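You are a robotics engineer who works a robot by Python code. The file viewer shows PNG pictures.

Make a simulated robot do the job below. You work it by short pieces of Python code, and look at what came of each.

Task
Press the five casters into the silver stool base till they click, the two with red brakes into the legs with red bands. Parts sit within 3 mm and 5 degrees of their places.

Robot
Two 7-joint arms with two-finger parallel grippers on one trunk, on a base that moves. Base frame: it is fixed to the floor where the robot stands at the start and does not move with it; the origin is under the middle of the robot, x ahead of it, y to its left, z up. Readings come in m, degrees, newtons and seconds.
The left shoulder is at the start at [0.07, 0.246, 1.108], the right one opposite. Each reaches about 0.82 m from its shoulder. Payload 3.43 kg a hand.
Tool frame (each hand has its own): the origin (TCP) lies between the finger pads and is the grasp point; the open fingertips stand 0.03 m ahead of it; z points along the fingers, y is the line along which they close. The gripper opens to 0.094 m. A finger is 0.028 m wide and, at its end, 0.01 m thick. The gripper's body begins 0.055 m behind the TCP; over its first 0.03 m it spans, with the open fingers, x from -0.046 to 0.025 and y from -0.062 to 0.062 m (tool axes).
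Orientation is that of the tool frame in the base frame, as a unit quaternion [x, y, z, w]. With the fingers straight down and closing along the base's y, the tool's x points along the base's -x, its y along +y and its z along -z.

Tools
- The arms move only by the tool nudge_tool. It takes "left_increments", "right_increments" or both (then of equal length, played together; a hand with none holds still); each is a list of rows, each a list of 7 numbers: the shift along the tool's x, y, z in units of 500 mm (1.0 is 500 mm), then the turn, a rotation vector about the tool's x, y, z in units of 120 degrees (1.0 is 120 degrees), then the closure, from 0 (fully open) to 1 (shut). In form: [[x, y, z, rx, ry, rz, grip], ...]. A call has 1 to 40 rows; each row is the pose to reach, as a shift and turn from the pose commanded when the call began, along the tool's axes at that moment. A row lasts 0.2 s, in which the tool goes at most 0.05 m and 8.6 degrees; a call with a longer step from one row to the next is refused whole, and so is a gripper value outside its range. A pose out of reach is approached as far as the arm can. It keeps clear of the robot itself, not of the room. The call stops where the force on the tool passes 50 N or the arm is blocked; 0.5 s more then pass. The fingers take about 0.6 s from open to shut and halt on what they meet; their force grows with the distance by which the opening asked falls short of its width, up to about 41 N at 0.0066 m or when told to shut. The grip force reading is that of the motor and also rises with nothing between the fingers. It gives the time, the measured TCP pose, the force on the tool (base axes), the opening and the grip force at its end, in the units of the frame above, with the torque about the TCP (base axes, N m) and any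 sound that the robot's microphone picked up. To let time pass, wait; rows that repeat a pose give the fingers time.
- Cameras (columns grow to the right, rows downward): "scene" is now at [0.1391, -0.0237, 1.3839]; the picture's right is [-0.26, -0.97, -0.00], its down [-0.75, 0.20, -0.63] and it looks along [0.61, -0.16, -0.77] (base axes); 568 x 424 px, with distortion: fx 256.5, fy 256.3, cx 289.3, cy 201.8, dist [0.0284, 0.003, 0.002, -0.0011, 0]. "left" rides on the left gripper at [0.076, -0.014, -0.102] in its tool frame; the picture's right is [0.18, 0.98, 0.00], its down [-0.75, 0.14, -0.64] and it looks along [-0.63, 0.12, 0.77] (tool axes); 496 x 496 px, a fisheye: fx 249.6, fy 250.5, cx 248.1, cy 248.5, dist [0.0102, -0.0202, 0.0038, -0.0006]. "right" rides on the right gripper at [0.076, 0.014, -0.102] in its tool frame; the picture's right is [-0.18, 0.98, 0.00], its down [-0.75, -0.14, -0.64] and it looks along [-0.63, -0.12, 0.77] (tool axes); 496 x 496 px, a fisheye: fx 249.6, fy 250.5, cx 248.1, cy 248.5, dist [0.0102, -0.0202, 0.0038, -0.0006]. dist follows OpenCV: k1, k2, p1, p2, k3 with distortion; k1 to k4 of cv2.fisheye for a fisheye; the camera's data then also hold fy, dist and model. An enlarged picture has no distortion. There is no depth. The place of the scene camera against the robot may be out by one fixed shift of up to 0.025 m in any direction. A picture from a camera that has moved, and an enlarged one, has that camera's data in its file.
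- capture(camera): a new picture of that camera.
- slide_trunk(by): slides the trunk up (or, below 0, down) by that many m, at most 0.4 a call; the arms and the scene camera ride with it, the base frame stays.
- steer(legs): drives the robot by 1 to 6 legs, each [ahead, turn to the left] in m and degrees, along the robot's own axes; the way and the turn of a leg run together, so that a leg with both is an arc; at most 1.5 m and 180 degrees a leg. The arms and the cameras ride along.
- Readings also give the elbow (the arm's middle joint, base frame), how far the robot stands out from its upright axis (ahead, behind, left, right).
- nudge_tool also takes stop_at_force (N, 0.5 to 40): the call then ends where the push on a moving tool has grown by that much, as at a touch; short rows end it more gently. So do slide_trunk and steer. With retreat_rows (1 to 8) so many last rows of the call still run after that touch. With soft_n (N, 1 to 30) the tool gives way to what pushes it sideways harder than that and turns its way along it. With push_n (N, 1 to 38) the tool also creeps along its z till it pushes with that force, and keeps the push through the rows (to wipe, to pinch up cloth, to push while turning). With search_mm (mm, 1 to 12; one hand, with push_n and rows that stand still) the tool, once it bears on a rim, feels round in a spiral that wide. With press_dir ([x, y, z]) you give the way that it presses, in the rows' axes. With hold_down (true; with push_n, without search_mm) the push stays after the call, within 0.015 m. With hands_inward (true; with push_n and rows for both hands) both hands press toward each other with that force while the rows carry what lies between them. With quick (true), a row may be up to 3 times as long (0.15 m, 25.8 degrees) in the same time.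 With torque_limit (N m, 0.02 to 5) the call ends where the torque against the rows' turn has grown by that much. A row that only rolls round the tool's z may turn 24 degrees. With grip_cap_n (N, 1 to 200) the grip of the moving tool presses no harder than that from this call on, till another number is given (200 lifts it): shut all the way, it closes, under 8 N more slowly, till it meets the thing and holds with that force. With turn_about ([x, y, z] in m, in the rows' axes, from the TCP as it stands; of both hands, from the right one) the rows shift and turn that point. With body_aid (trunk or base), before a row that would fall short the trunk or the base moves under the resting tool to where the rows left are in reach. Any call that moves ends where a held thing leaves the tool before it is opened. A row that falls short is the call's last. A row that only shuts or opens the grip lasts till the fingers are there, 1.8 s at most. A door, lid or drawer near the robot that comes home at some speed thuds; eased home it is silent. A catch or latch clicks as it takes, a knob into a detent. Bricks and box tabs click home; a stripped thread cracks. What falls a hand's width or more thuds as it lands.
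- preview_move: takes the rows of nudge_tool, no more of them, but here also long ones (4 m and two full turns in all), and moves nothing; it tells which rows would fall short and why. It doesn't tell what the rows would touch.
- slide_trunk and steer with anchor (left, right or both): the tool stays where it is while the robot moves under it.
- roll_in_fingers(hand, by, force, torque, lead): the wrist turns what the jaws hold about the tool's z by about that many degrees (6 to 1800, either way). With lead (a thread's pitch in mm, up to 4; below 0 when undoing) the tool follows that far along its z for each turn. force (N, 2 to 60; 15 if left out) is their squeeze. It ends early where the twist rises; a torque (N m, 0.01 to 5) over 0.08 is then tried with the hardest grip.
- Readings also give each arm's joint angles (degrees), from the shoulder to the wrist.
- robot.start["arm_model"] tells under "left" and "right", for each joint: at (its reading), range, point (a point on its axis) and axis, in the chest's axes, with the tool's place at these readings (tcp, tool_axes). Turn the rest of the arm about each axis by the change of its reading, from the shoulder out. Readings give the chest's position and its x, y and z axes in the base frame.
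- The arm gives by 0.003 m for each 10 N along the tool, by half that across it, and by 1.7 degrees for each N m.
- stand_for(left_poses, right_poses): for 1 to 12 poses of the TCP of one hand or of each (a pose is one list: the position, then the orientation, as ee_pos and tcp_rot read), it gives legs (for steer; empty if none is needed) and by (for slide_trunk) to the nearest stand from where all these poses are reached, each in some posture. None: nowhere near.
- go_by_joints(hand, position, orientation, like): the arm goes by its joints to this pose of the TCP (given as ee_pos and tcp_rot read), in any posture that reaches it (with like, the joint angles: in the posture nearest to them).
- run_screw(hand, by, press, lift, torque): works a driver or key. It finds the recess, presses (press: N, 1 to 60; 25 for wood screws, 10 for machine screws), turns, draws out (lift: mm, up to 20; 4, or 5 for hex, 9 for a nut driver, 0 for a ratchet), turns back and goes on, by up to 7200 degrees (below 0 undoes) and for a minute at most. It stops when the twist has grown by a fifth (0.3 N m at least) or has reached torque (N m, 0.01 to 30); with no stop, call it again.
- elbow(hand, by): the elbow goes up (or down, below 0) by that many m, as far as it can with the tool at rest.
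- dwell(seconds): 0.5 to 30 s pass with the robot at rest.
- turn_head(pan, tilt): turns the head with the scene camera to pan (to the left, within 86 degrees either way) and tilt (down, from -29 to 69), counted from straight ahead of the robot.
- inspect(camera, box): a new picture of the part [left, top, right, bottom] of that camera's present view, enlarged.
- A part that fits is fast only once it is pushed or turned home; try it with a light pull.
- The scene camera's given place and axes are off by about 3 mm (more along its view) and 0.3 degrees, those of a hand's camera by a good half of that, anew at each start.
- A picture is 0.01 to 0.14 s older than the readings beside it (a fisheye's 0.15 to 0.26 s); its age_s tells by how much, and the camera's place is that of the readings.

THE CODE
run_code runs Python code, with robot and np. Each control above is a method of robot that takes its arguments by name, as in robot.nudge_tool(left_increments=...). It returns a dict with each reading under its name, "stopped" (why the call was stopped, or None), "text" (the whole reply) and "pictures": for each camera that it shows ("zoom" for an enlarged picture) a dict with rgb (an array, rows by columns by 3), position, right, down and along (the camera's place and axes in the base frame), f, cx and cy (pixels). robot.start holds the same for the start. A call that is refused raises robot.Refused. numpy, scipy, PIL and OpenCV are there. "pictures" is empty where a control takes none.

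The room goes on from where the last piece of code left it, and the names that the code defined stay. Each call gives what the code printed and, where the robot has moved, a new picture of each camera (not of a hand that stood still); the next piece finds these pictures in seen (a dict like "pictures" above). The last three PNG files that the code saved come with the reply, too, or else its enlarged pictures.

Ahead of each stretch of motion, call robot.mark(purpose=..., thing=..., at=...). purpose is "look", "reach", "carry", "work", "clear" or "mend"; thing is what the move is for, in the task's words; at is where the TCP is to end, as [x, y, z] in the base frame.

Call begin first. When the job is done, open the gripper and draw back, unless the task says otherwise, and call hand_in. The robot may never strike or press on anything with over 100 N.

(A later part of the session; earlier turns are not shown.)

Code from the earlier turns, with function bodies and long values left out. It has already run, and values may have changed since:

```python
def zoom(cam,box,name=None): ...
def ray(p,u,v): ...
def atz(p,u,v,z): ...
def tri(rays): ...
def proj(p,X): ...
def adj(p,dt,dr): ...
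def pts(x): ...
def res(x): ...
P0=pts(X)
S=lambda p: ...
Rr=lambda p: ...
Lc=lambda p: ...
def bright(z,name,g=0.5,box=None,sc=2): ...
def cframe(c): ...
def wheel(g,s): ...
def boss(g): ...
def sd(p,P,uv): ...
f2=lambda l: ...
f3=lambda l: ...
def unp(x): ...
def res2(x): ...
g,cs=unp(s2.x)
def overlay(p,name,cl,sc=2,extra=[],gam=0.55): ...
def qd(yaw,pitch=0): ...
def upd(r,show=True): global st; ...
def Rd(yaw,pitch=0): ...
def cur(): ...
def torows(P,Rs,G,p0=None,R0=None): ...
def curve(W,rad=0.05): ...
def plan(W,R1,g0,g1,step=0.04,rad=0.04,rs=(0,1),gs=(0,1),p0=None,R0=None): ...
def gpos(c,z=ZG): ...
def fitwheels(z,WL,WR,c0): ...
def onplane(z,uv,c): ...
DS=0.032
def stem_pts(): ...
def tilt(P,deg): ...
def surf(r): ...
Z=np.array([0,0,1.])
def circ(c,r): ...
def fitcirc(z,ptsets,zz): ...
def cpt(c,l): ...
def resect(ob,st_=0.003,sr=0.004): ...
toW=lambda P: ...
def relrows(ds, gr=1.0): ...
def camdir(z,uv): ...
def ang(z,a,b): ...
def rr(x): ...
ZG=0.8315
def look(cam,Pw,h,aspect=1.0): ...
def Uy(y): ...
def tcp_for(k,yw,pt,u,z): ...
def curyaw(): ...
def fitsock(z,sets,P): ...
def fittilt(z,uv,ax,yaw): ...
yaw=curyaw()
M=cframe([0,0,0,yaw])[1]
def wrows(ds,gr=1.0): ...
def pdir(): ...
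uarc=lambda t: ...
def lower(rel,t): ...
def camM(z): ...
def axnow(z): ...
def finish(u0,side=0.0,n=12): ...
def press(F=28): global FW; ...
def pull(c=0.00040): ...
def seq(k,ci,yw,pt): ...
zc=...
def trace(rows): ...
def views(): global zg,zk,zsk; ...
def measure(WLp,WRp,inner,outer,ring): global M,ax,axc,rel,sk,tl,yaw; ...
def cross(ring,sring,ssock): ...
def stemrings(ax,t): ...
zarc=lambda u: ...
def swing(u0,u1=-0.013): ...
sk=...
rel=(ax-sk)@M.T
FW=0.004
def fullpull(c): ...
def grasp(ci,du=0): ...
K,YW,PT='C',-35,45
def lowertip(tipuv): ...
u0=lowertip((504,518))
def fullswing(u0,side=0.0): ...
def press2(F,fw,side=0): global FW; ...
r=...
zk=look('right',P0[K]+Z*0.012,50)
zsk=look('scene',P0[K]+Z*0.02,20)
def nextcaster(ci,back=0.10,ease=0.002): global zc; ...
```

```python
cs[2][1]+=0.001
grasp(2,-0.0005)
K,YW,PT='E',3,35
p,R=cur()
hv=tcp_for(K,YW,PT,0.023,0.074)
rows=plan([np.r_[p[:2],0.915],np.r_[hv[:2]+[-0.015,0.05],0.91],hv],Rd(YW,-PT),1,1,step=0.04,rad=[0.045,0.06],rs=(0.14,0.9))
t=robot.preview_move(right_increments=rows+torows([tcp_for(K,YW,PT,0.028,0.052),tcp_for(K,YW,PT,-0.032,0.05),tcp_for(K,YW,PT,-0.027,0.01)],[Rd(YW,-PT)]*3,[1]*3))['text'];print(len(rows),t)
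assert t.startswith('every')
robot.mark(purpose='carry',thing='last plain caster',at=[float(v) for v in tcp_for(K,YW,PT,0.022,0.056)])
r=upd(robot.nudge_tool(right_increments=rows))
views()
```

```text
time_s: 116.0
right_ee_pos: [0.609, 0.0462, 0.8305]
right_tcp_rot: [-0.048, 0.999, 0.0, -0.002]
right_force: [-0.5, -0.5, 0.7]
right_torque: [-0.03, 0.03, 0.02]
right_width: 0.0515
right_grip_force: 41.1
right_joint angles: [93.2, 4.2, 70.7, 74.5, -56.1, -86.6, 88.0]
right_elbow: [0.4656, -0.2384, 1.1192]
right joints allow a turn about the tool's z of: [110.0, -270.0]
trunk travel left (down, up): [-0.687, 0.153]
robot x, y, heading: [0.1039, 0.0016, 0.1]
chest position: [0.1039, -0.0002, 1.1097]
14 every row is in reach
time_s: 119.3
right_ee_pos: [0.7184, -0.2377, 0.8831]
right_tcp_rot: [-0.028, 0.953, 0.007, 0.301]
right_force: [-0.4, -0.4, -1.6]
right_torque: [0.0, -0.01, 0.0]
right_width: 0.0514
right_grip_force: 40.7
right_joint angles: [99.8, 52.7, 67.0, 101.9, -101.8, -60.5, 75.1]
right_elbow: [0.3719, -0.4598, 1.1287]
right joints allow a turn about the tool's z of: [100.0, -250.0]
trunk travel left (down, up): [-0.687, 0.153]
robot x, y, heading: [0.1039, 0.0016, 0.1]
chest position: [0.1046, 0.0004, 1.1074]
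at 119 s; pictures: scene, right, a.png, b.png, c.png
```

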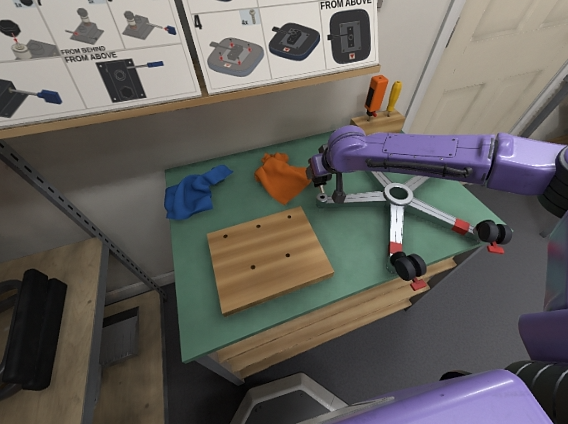

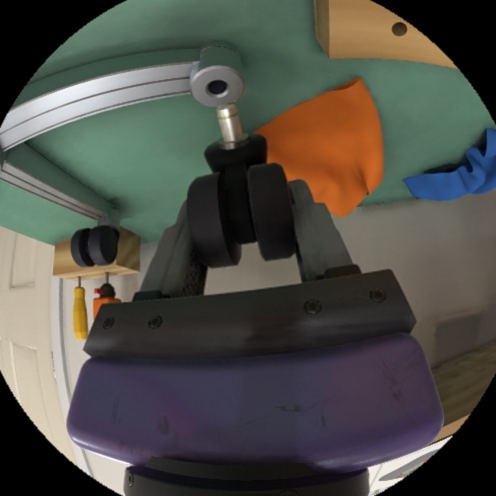

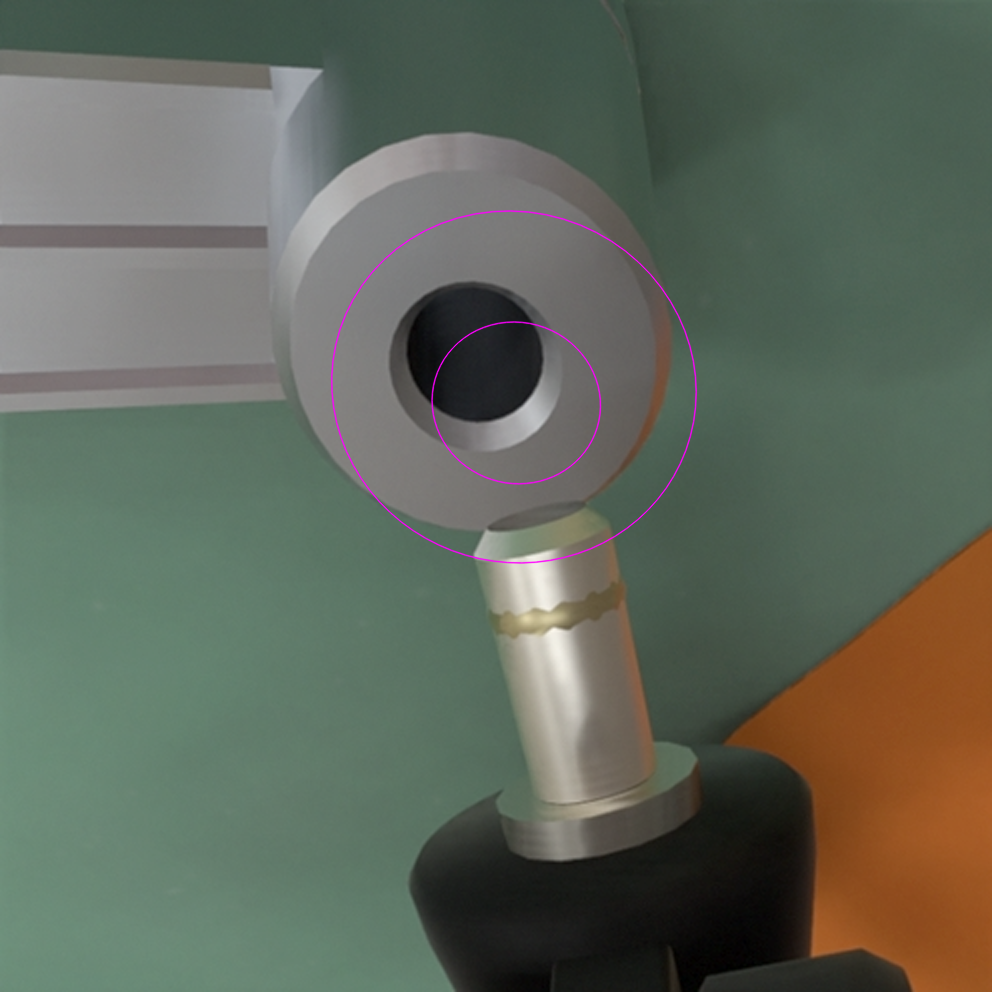

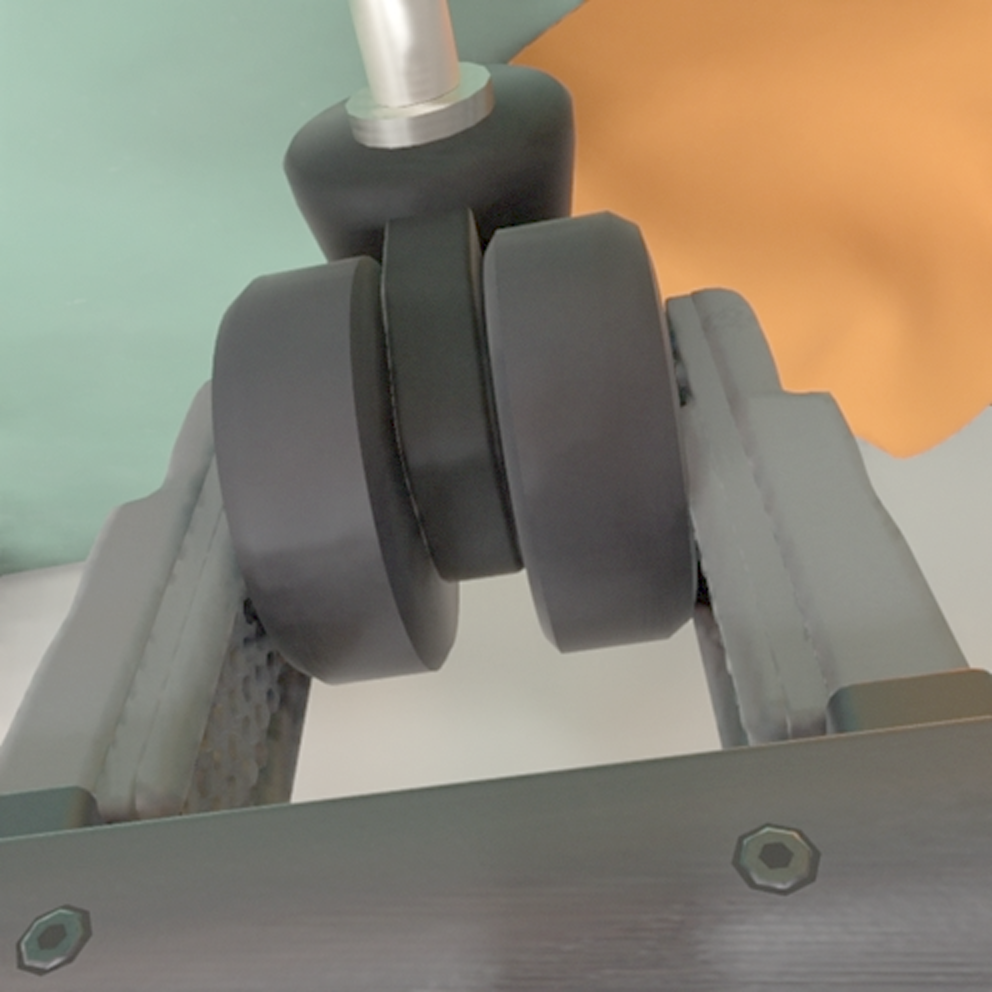

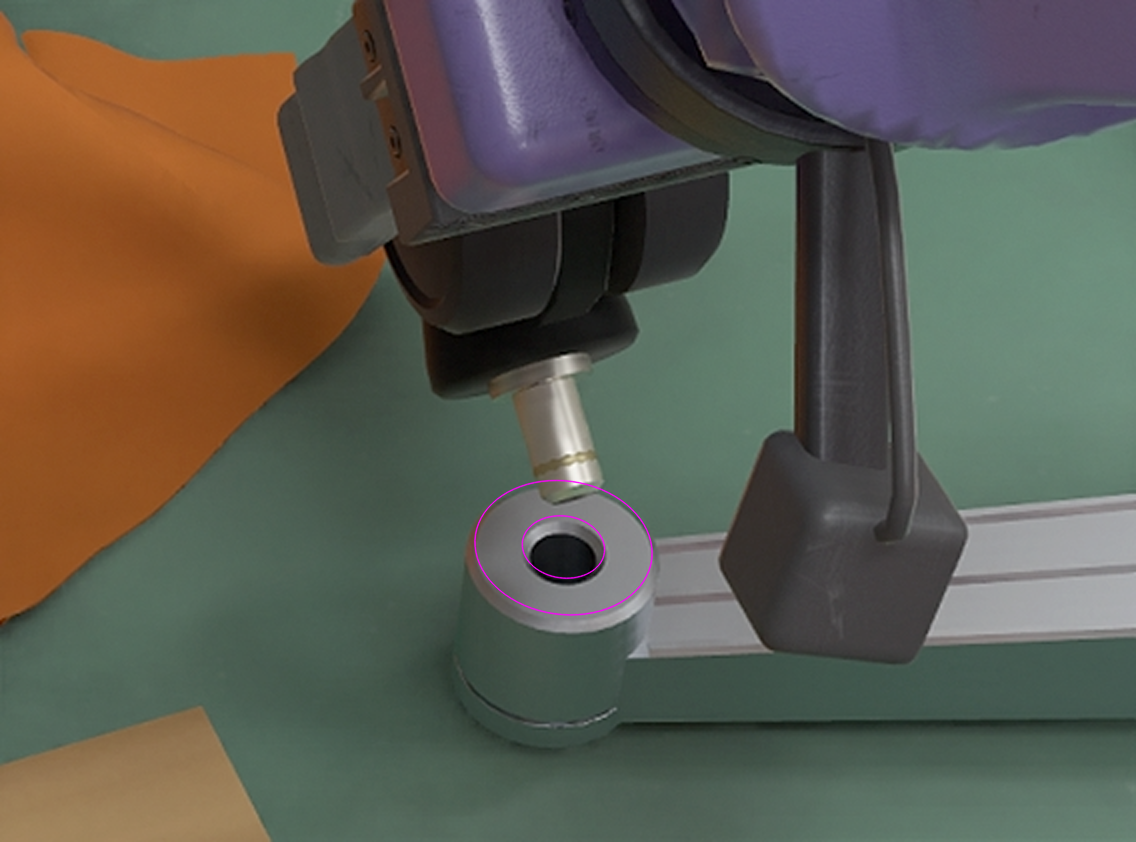

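```python
measure([(497,229),(553,220),(607,211),(638,225),(660,290),(694,550),(693,616),(671,638),(617,645),(562,653),(530,585)],
 [(362,256),(308,266),(255,277),(226,308),(212,380),(242,580),(282,655),(325,684),(384,677),(435,669),(456,628)],
 [(389,362),(414,306),(472,280),(536,305),(563,367),(540,426),(480,451),(414,424)],
 [(291,335),(340,220),(465,169),(600,220),(657,350),(615,468),(480,528),(350,470)],(557,608))
q=cross((557,608),(566,463),(563,552))
u0=lowertip((537,516));print(u0)
zk=look('right',P0[K]+Z*0.012,50);bright(zk,'a.png',g=0.8)
zsk=look('scene',P0[K]+Z*0.02,20);bright(zsk,'b.png',g=0.7)
```

```text
[ 0.7153 -0.2381  0.8723] 1.5918386851271111 [ 0.0087 -0.0002  0.0071] 3.3022321117760653
[ 0.6908 -0.244   0.7975] 0.869176182805466 [-0.0031 -0.0026 -0.0009]
axle rel [0.0248 0.0045 0.0748] (np.float64(56.19999999999978), array([ 0.0001, -0.0004,  0.0001])) 0.0215
ring tri [-0.0067  0.0058  0.033 ] [0.0002, 0.0002] model [0.0037 0.0045 0.0222] pred px [[543.2025 458.7444]]
tip [-0.0042  0.0045  0.0216] [-0.0014  0.0045  0.0187]
shift [ 0.0002 -0.0043 -0.0185]
time_s: 120.7
right_ee_pos: [0.7187, -0.2427, 0.8652]
right_tcp_rot: [-0.027, 0.953, 0.006, 0.301]
right_force: [1.0, -0.5, -1.6]
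right_torque: [-0.03, -0.02, -0.03]
right_width: 0.0514
right_grip_force: 40.6
right_joint angles: [98.2, 52.6, 66.1, 100.7, -104.1, -58.1, 74.9]
right_elbow: [0.3728, -0.4578, 1.1228]
right joints allow a turn about the tool's z of: [100.0, -250.0]
trunk travel left (down, up): [-0.687, 0.153]
robot x, y, heading: [0.1039, 0.0016, 0.1]
chest position: [0.1047, 0.0006, 1.1074]
0.025040717175529435
at 121 s; pictures: scene, right, a.png, b.png
```

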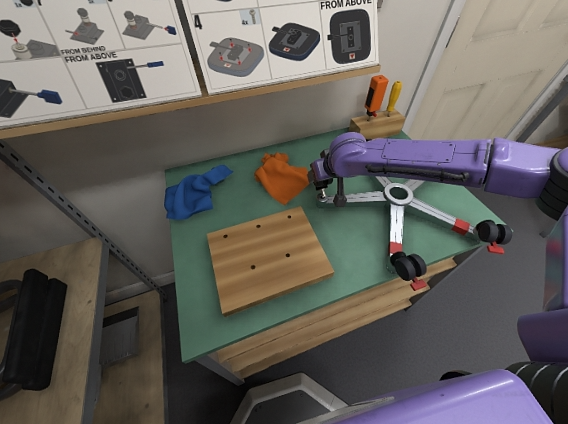

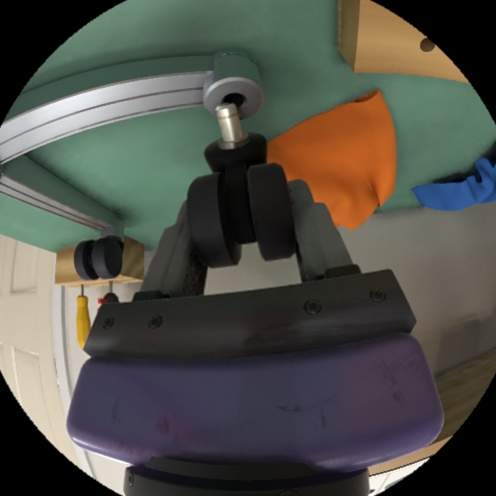

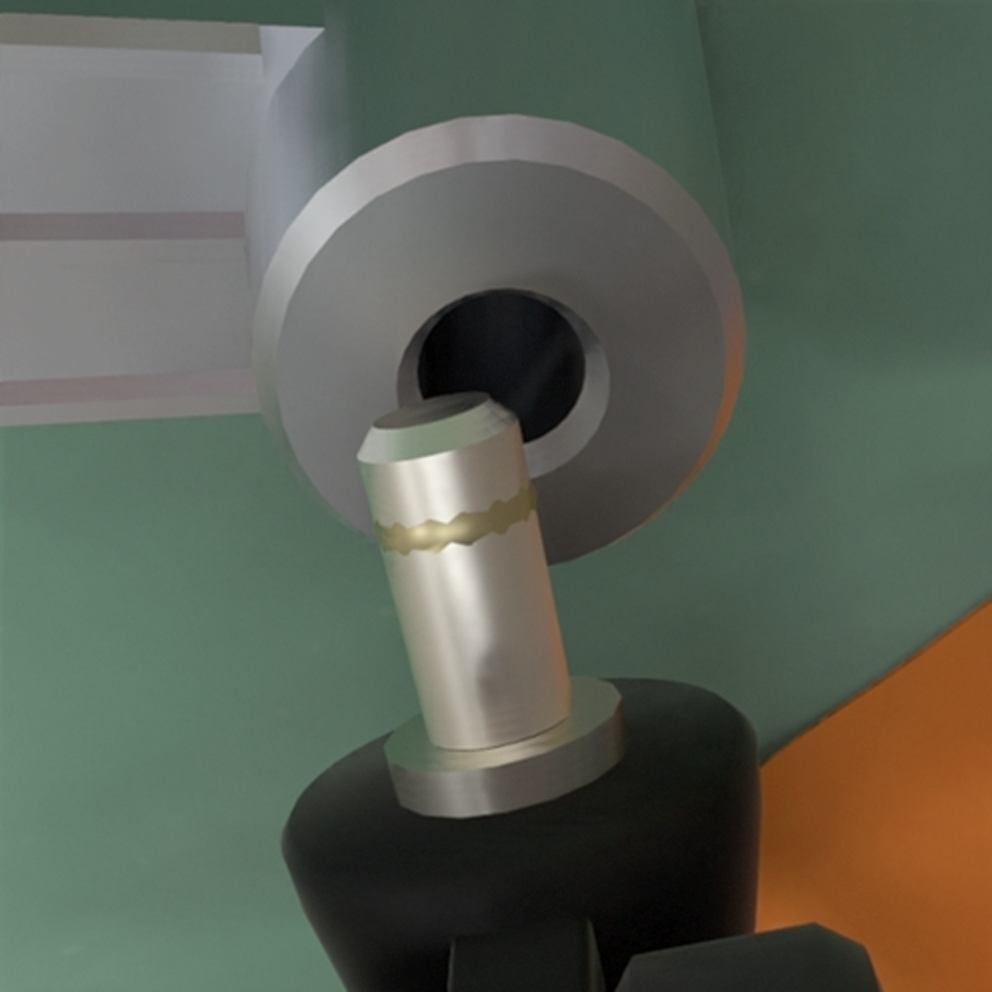

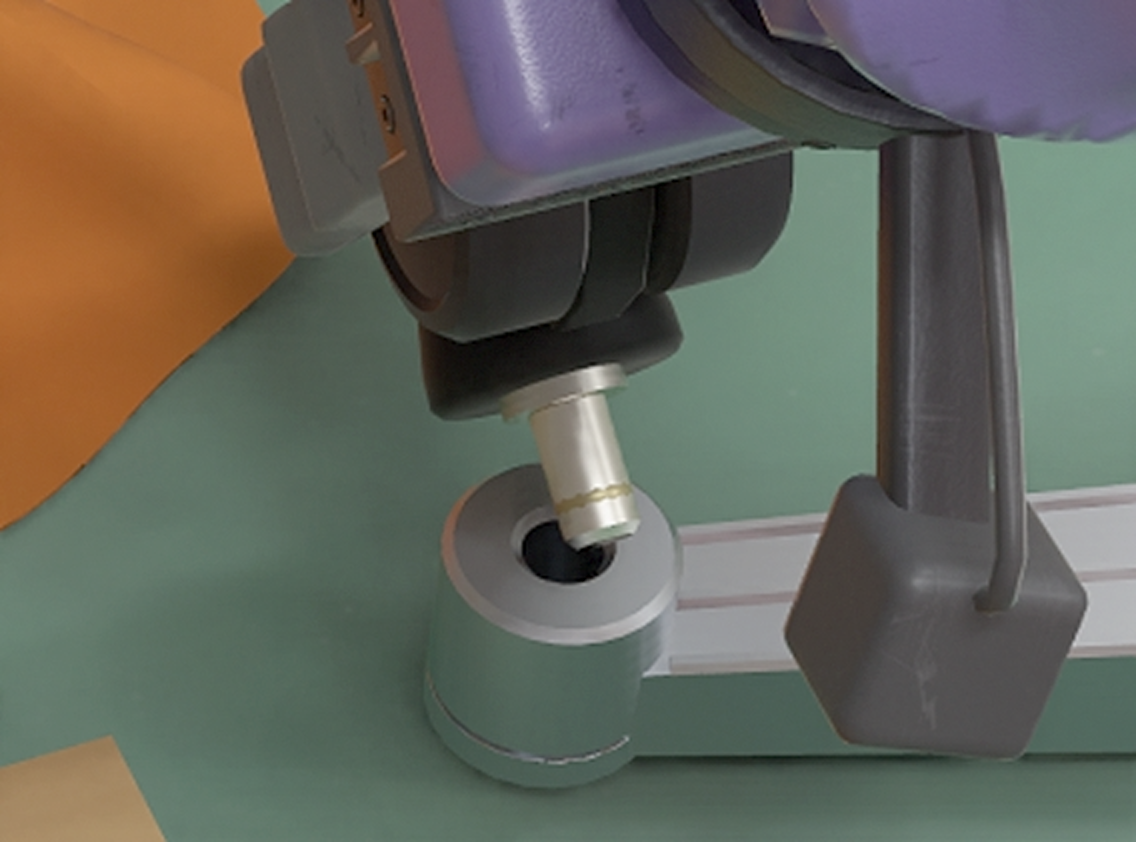

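```python
sk_old=sk.copy();rel_old=rel.copy()
sk,e=fitsock(zk,[(0.0072,[(397,385),(425,320),(502,287),(578,314),(610,382),(585,447),(535,476)]),(0.0152,[(275,360),(310,258),(385,186),(500,159),(620,190),(700,265),(727,365),(700,465),(625,535),(560,562),(330,510)])],P0[K]);print(sk-P0[K],e)
ax=axnow(zk);rel=(ax-sk)@M.T;tl=fittilt(zk,(456,520),ax,yaw);print(rel,rel-rel_old,tl)
print('tip',rel+onplane(zk,f2([431,411]),np.r_[ax,yaw]),rel+tilt(np.array([[DS,0,-0.053]]),tl[0])[0])
q=cross((456,520),(593,499),(562,545))
q=cross((431,411),(604,539),(562,545))
overlay(zk,'a.png',[],extra=stemrings(ax,tl[0])+[circ(sk,0.0072),circ(sk,0.0152)],gam=0.8)
zb=adj(zsk,P0[K]-atz(zsk,*f2((562,545)),P0[K][2]),np.zeros(3))
overlay(zb,'b.png',[np.r_[ax-sk+P0[K],yaw]],extra=stemrings(ax-sk+P0[K],tl[0])+[circ(P0[K],0.0072),circ(P0[K],0.0152)],gam=0.6)
```

```text
[-0.0021  0.0007 -0.0014] 0.84803458345507
[ 0.0266 -0.0044  0.0568] [ 0.0018 -0.0089 -0.018 ] (np.float64(56.69999999999978), array([ 0.    , -0.0004,  0.0001]))
tip [-0.0035 -0.0044  0.0044] [-0.0001 -0.0044  0.0009]
ring tri [ 0.0003 -0.0039  0.0088] [0.0005, 0.0005] model [ 0.005  -0.0044  0.0043] pred px [[580.4783 491.8666]]
ring tri [-0.0037 -0.0043  0.0043] [0.0002, 0.0002] model [ 0.005  -0.0044  0.0043] pred px [[580.4783 491.8666]]
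at 121 s; pictures: a.png, b.png
```

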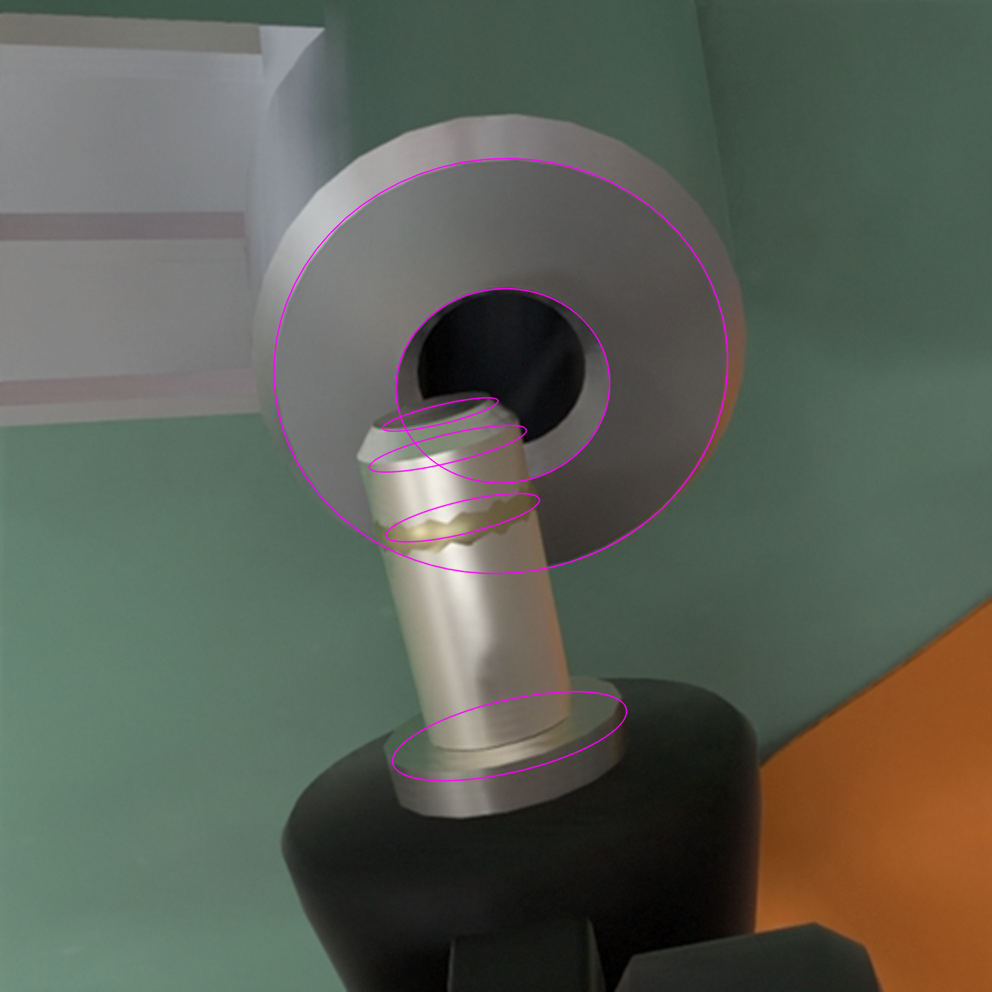

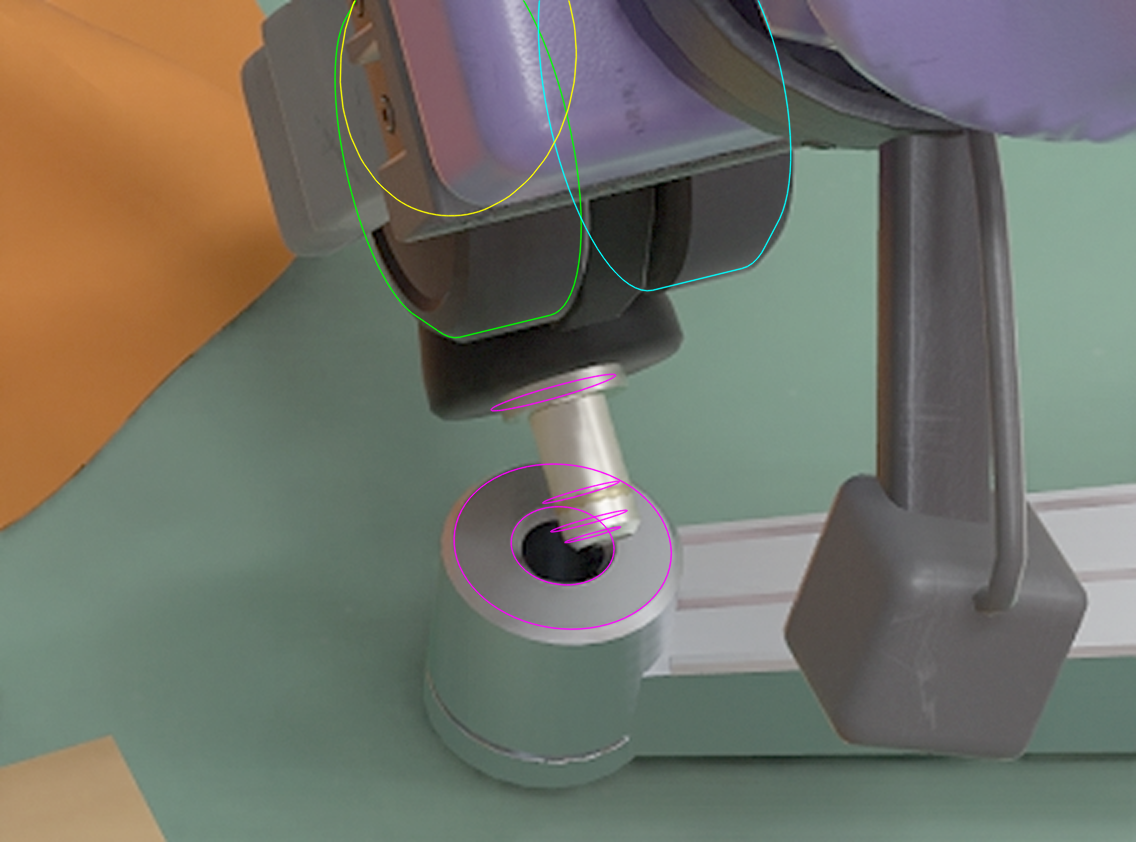

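```python
r=upd(robot.nudge_tool(right_increments=wrows([(0,0.002,0),(0,0.0036,-0.0005),(0,0.0038,-0.002)]),stop_at_force=4))
zk=look('right',P0[K]+Z*0.012,50);bright(zk,'a.png',g=0.8)
zsk=look('scene',P0[K]+Z*0.02,20);bright(zsk,'b.png',g=0.7)
```

```text
time_s: 121.7
right_ee_pos: [0.7199, -0.2388, 0.8639]
right_tcp_rot: [-0.027, 0.953, 0.008, 0.301]
right_force: [0.0, 0.4, -1.1]
right_torque: [0.01, -0.01, 0.01]
right_width: 0.0514
right_grip_force: 40.8
right_joint angles: [98.1, 51.9, 66.0, 100.5, -104.4, -58.0, 75.5]
right_elbow: [0.3741, -0.4575, 1.1225]
right joints allow a turn about the tool's z of: [100.0, -250.0]
trunk travel left (down, up): [-0.687, 0.153]
robot x, y, heading: [0.1039, 0.0016, 0.1]
chest position: [0.1047, 0.0006, 1.1074]
at 122 s; pictures: scene, right, a.png, b.png
```

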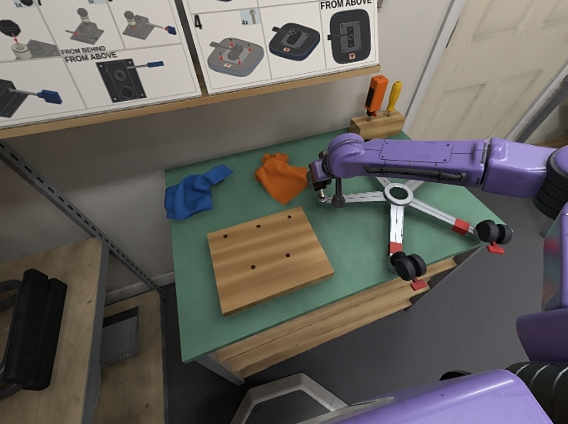

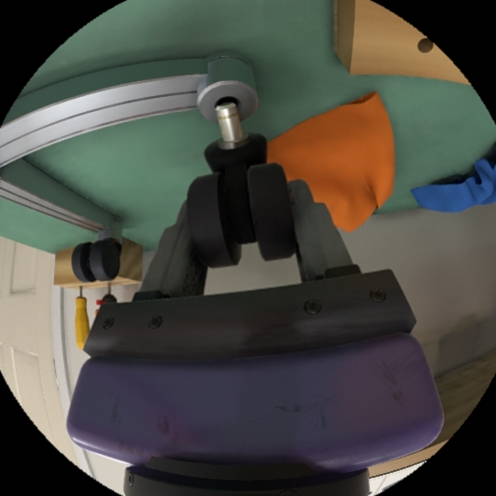

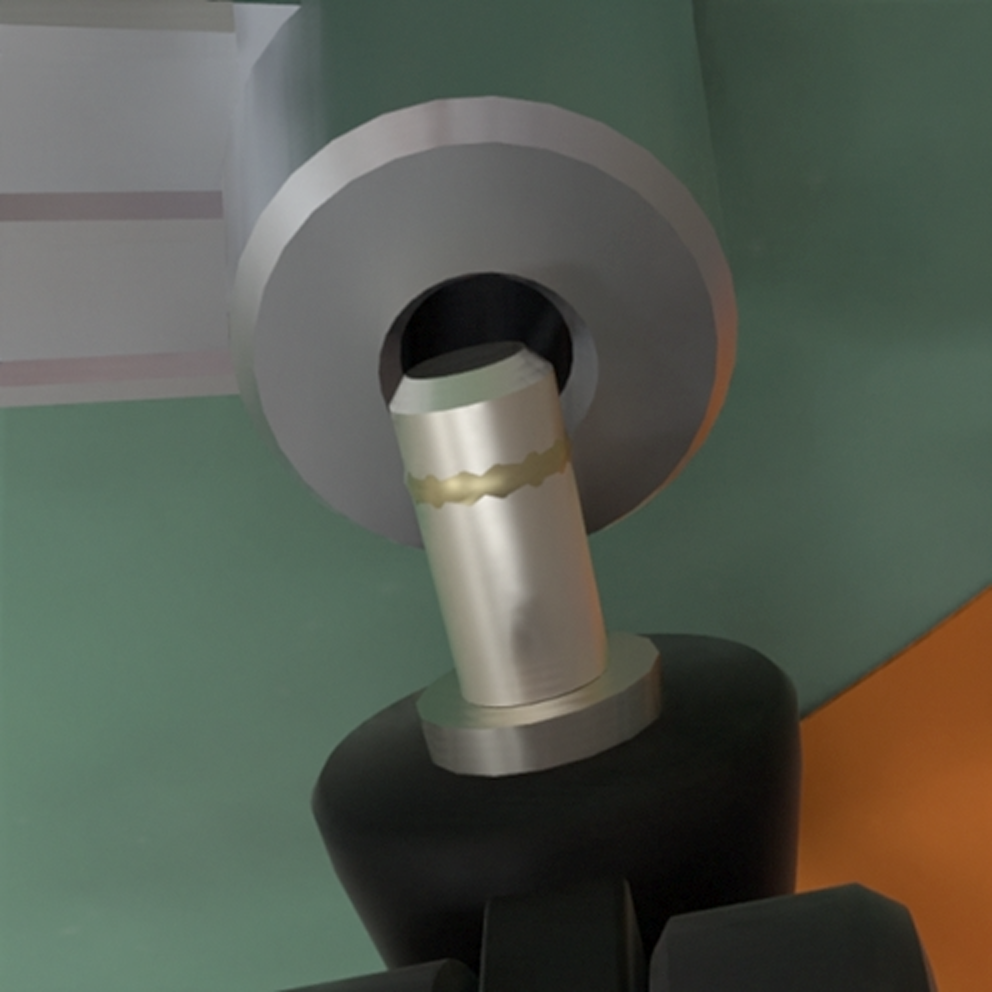

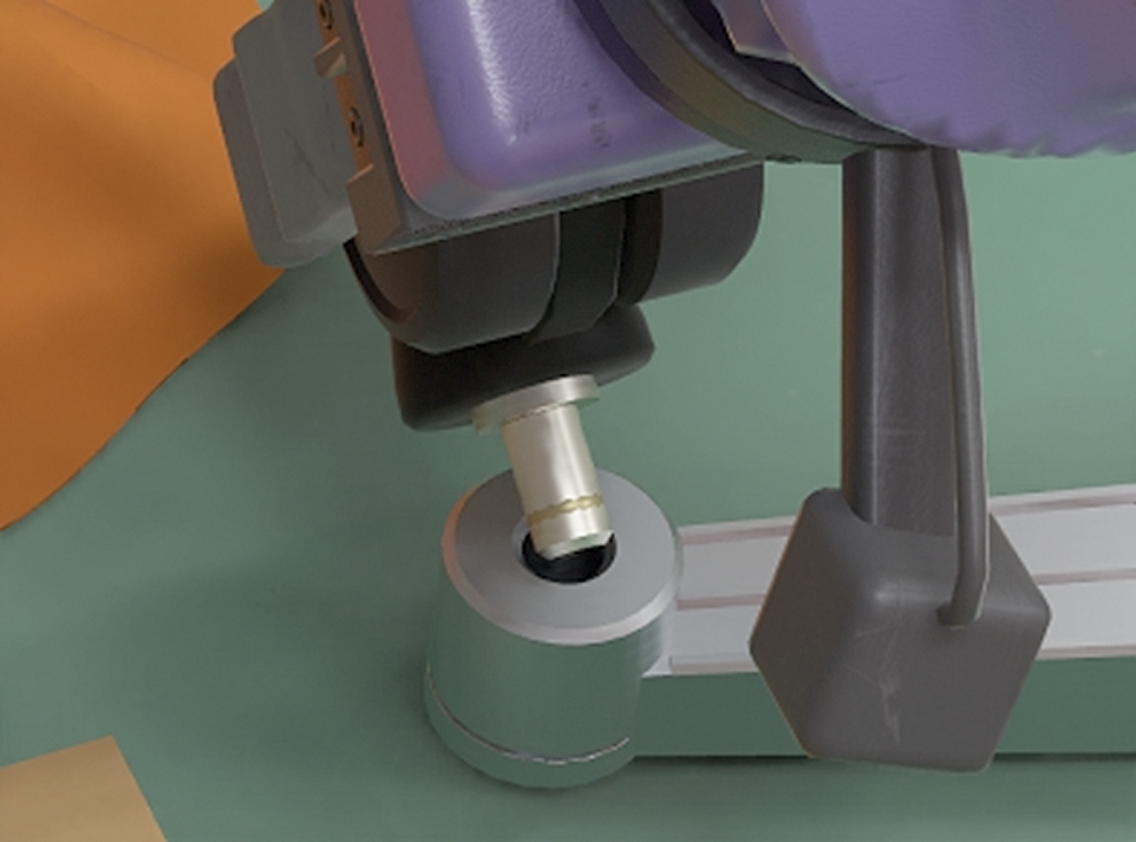

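```python
r=fullswing(0.0258,0.0005)
zk=look('right',P0[K]+Z*0.012,50);bright(zk,'a.png',g=0.7)
zsk=look('scene',P0[K]+Z*0.02,20);overlay(zsk,'b.png',[np.r_[P0[K]-Uy(YW)*DS+Z*0.033,yaw]],extra=[circ(P0[K],0.0152)],gam=0.5)
```

```text
time_s: 129.5
right_ee_pos: [0.662, -0.242, 0.8412]
right_tcp_rot: [-0.027, 0.953, 0.007, 0.302]
right_force: [0.6, 0.1, 3.1]
right_mean force: [1.09, -0.37, 1.28]
right_torque: [-0.03, 0.01, -0.04]
right_width: 0.0514
right_grip_force: 40.7
right_joint angles: [98.1, 59.2, 62.1, 113.2, -113.7, -59.6, 84.7]
right_elbow: [0.3448, -0.4801, 1.1182]
right joints allow a turn about the tool's z of: [90.0, -330.0]
trunk travel left (down, up): [-0.687, 0.153]
robot x, y, heading: [0.1039, 0.0016, 0.1]
chest position: [0.1044, 0.0007, 1.1074]
moved [-0.058   0.0001 -0.0227]
at 130 s; pictures: scene, right, a.png, b.png
```

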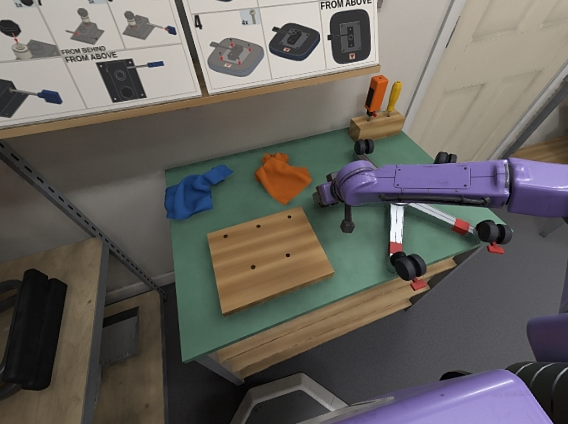

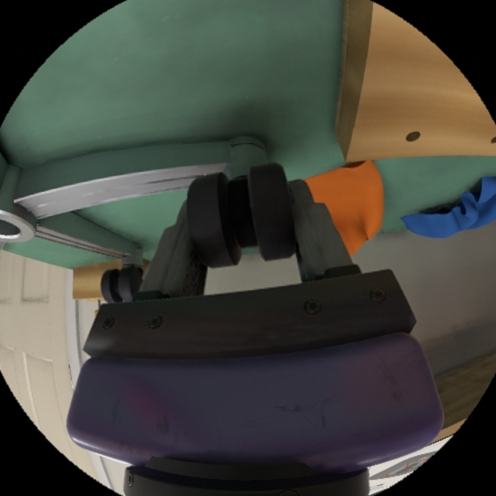

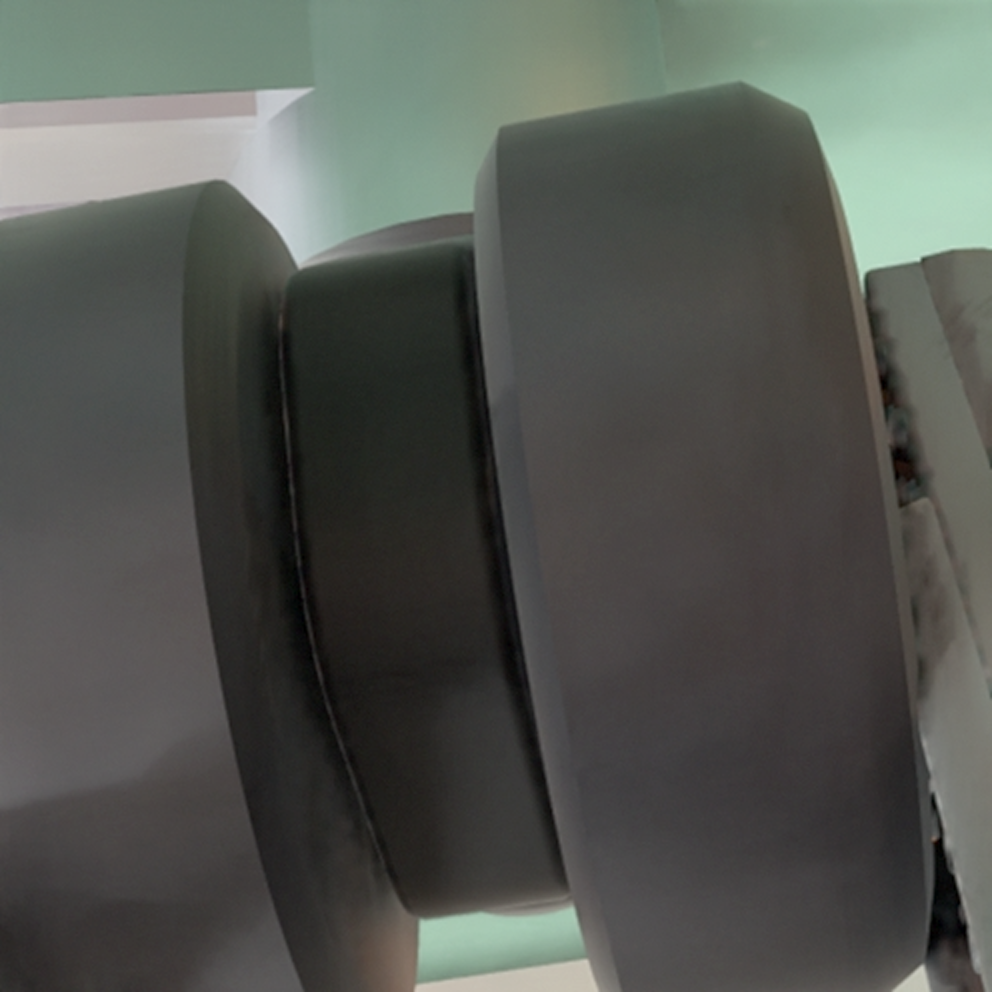

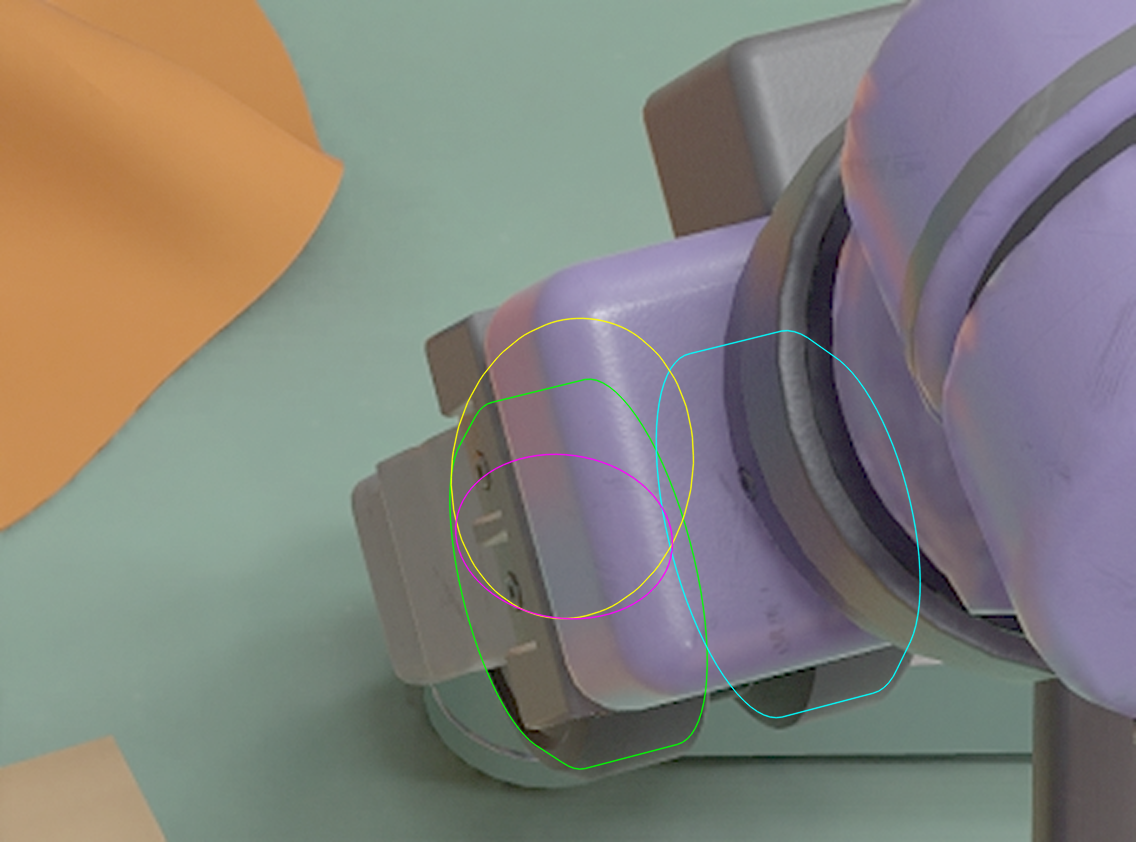

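```python
r=press2(32,0.0045,0)
if 'snap' in r['text']: r=fullpull(0.00045)
zsk=look('scene',P0[K]+Z*0.02,20);overlay(zsk,'b.png',[np.r_[P0[K]-Uy(YW)*DS+Z*0.033,yaw]],extra=[circ(P0[K],0.0152)],gam=0.5)
```

```text
time_s: 131.1
right_ee_pos: [0.6624, -0.2419, 0.8408]
right_tcp_rot: [-0.027, 0.951, 0.006, 0.308]
right_force: [-6.6, -7.9, 32.1]
right_mean force: [-6.52, -7.32, 32.02]
right_torque: [-0.03, 0.11, -0.04]
right_width: 0.0514
right_grip_force: 40.9
right_joint angles: [97.7, 58.6, 61.9, 112.3, -114.8, -58.6, 85.0]
right_elbow: [0.3445, -0.4833, 1.1166]
right joints allow a turn about the tool's z of: [90.0, -330.0]
trunk travel left (down, up): [-0.687, 0.153]
robot x, y, heading: [0.1038, 0.0016, 0.1]
chest position: [0.0998, -0.0009, 1.1078]
heard: snap
moved [ 0.0004  0.0001 -0.0004]
time_s: 132.2
right_ee_pos: [0.6632, -0.2426, 0.8406]
right_tcp_rot: [-0.027, 0.954, 0.007, 0.299]
right_force: [0.1, -2.6, -1.0]
right_torque: [-0.07, -0.03, -0.06]
right_width: 0.0514
right_grip_force: 40.9
right_joint angles: [98.6, 58.9, 61.6, 113.1, -113.3, -59.5, 84.7]
right_elbow: [0.3442, -0.4824, 1.1176]
right joints allow a turn about the tool's z of: [90.0, -330.0]
trunk travel left (down, up): [-0.687, 0.153]
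robot x, y, heading: [0.104, 0.0016, 0.2]
chest position: [0.1044, -0.001, 1.1076]
moved [ 0.0008 -0.0007 -0.0002]
compliance 0.0004975830815709969
time_s: 132.9
right_ee_pos: [0.6633, -0.2426, 0.8406]
right_tcp_rot: [-0.026, 0.954, 0.006, 0.3]
right_force: [-1.9, -2.0, -6.7]
right_torque: [-0.06, 0.0, -0.05]
right_width: 0.0514
right_grip_force: 41.1
right_joint angles: [98.7, 58.8, 61.5, 113.0, -113.0, -59.6, 84.6]
right_elbow: [0.3421, -0.4829, 1.1183]
right joints allow a turn about the tool's z of: [90.0, -330.0]
trunk travel left (down, up): [-0.687, 0.153]
robot x, y, heading: [0.1038, 0.0016, 0.1]
chest position: [0.1049, -0.0013, 1.1078]
moved [0.0001 0.     0.    ]
at 133 s; pictures: scene, b.png
```

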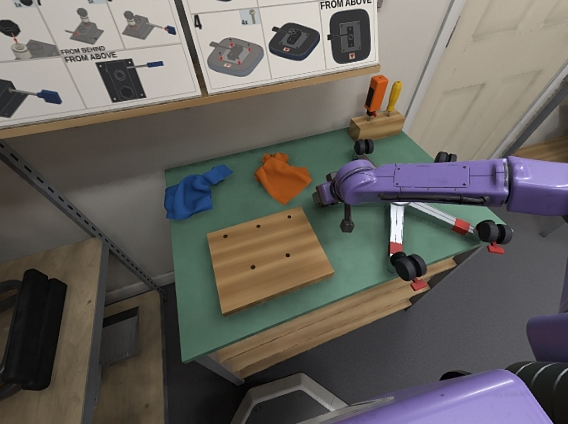

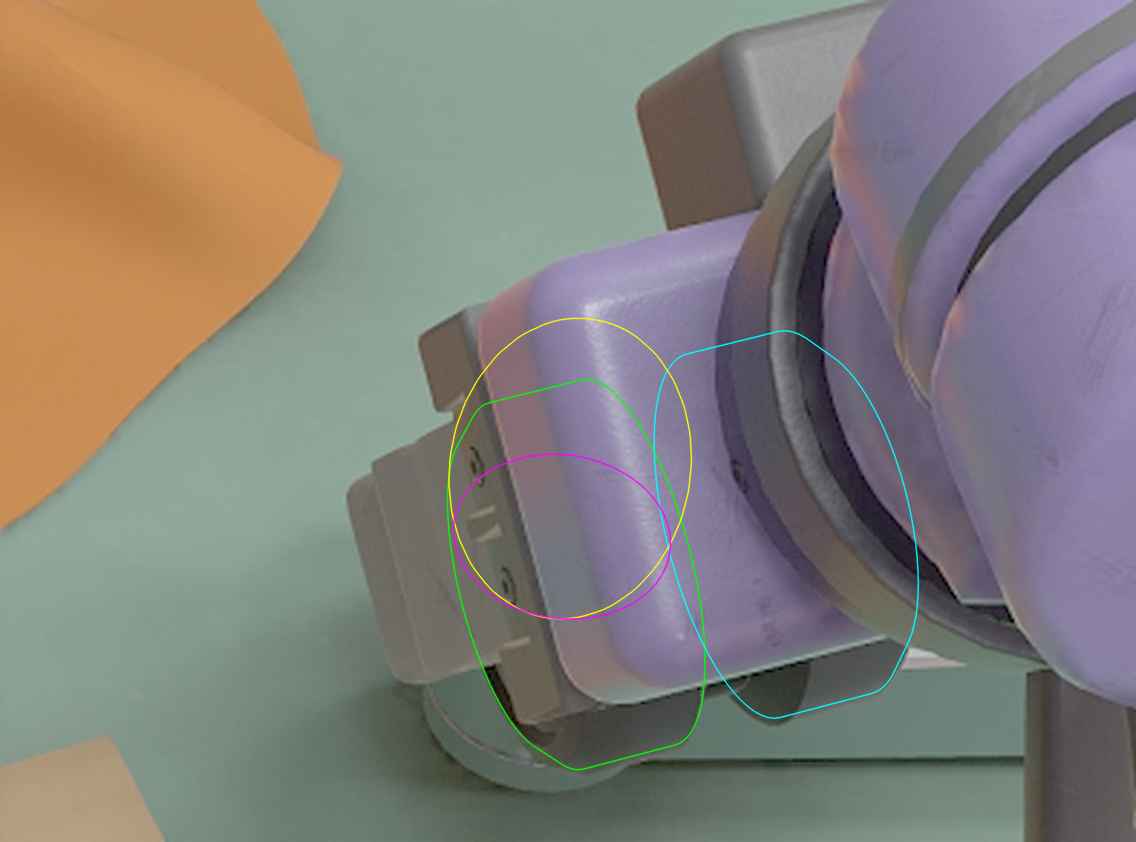

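```python
p,R=cur();end=p+R.apply([0,0,-0.16])
robot.mark(purpose='clear',thing='stool base with casters',at=[float(v) for v in end])
rows=wrows([(0,0,-0.0025)],0.2)+plan([end],R,0.2,0.0,step=0.035,gs=(0,0.3))
t=robot.preview_move(right_increments=rows)['text'];print(t);assert t.startswith('every')
r=upd(robot.nudge_tool(right_increments=rows[:1]),False)
r=upd(robot.nudge_tool(right_increments=plan([end],R,0.2,0.0,step=0.035,gs=(0,0.3))))
fin=[np.r_[P0[k]-Uy(y)*DS+Z*0.033,np.radians(y)] for k,y in zip('ABCDE',(6,-25,-35,-5,3))]
za=S(zoom('scene',[295,125,525,297]));overlay(za,'a.png',fin,gam=0.8)
zb=look('right',P0['E']+Z*0.02,50);overlay(zb,'b.png',fin[4:],gam=0.6)
zc=look('right',P0['D']+Z*0.02,30);bright(zc,'c.png',g=0.6)
```

```text
every row is in reach
time_s: 135.8
right_ee_pos: [0.5711, -0.2478, 0.97]
right_tcp_rot: [-0.028, 0.953, 0.007, 0.301]
right_force: [-0.2, -0.5, -0.4]
right_torque: [0.0, 0.0, -0.02]
right_width: 0.0937
right_grip_force: 0.1
right_joint angles: [118.5, 76.2, 64.5, 136.4, -91.3, -81.0, 85.2]
right_elbow: [0.2628, -0.522, 1.1414]
right joints allow a turn about the tool's z of: [80.0, -250.0]
trunk travel left (down, up): [-0.687, 0.153]
robot x, y, heading: [0.1039, 0.0016, 0.1]
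chest position: [0.1043, -0.0007, 1.1079]
at 136 s; pictures: scene, right, a.png, b.png, c.png
```

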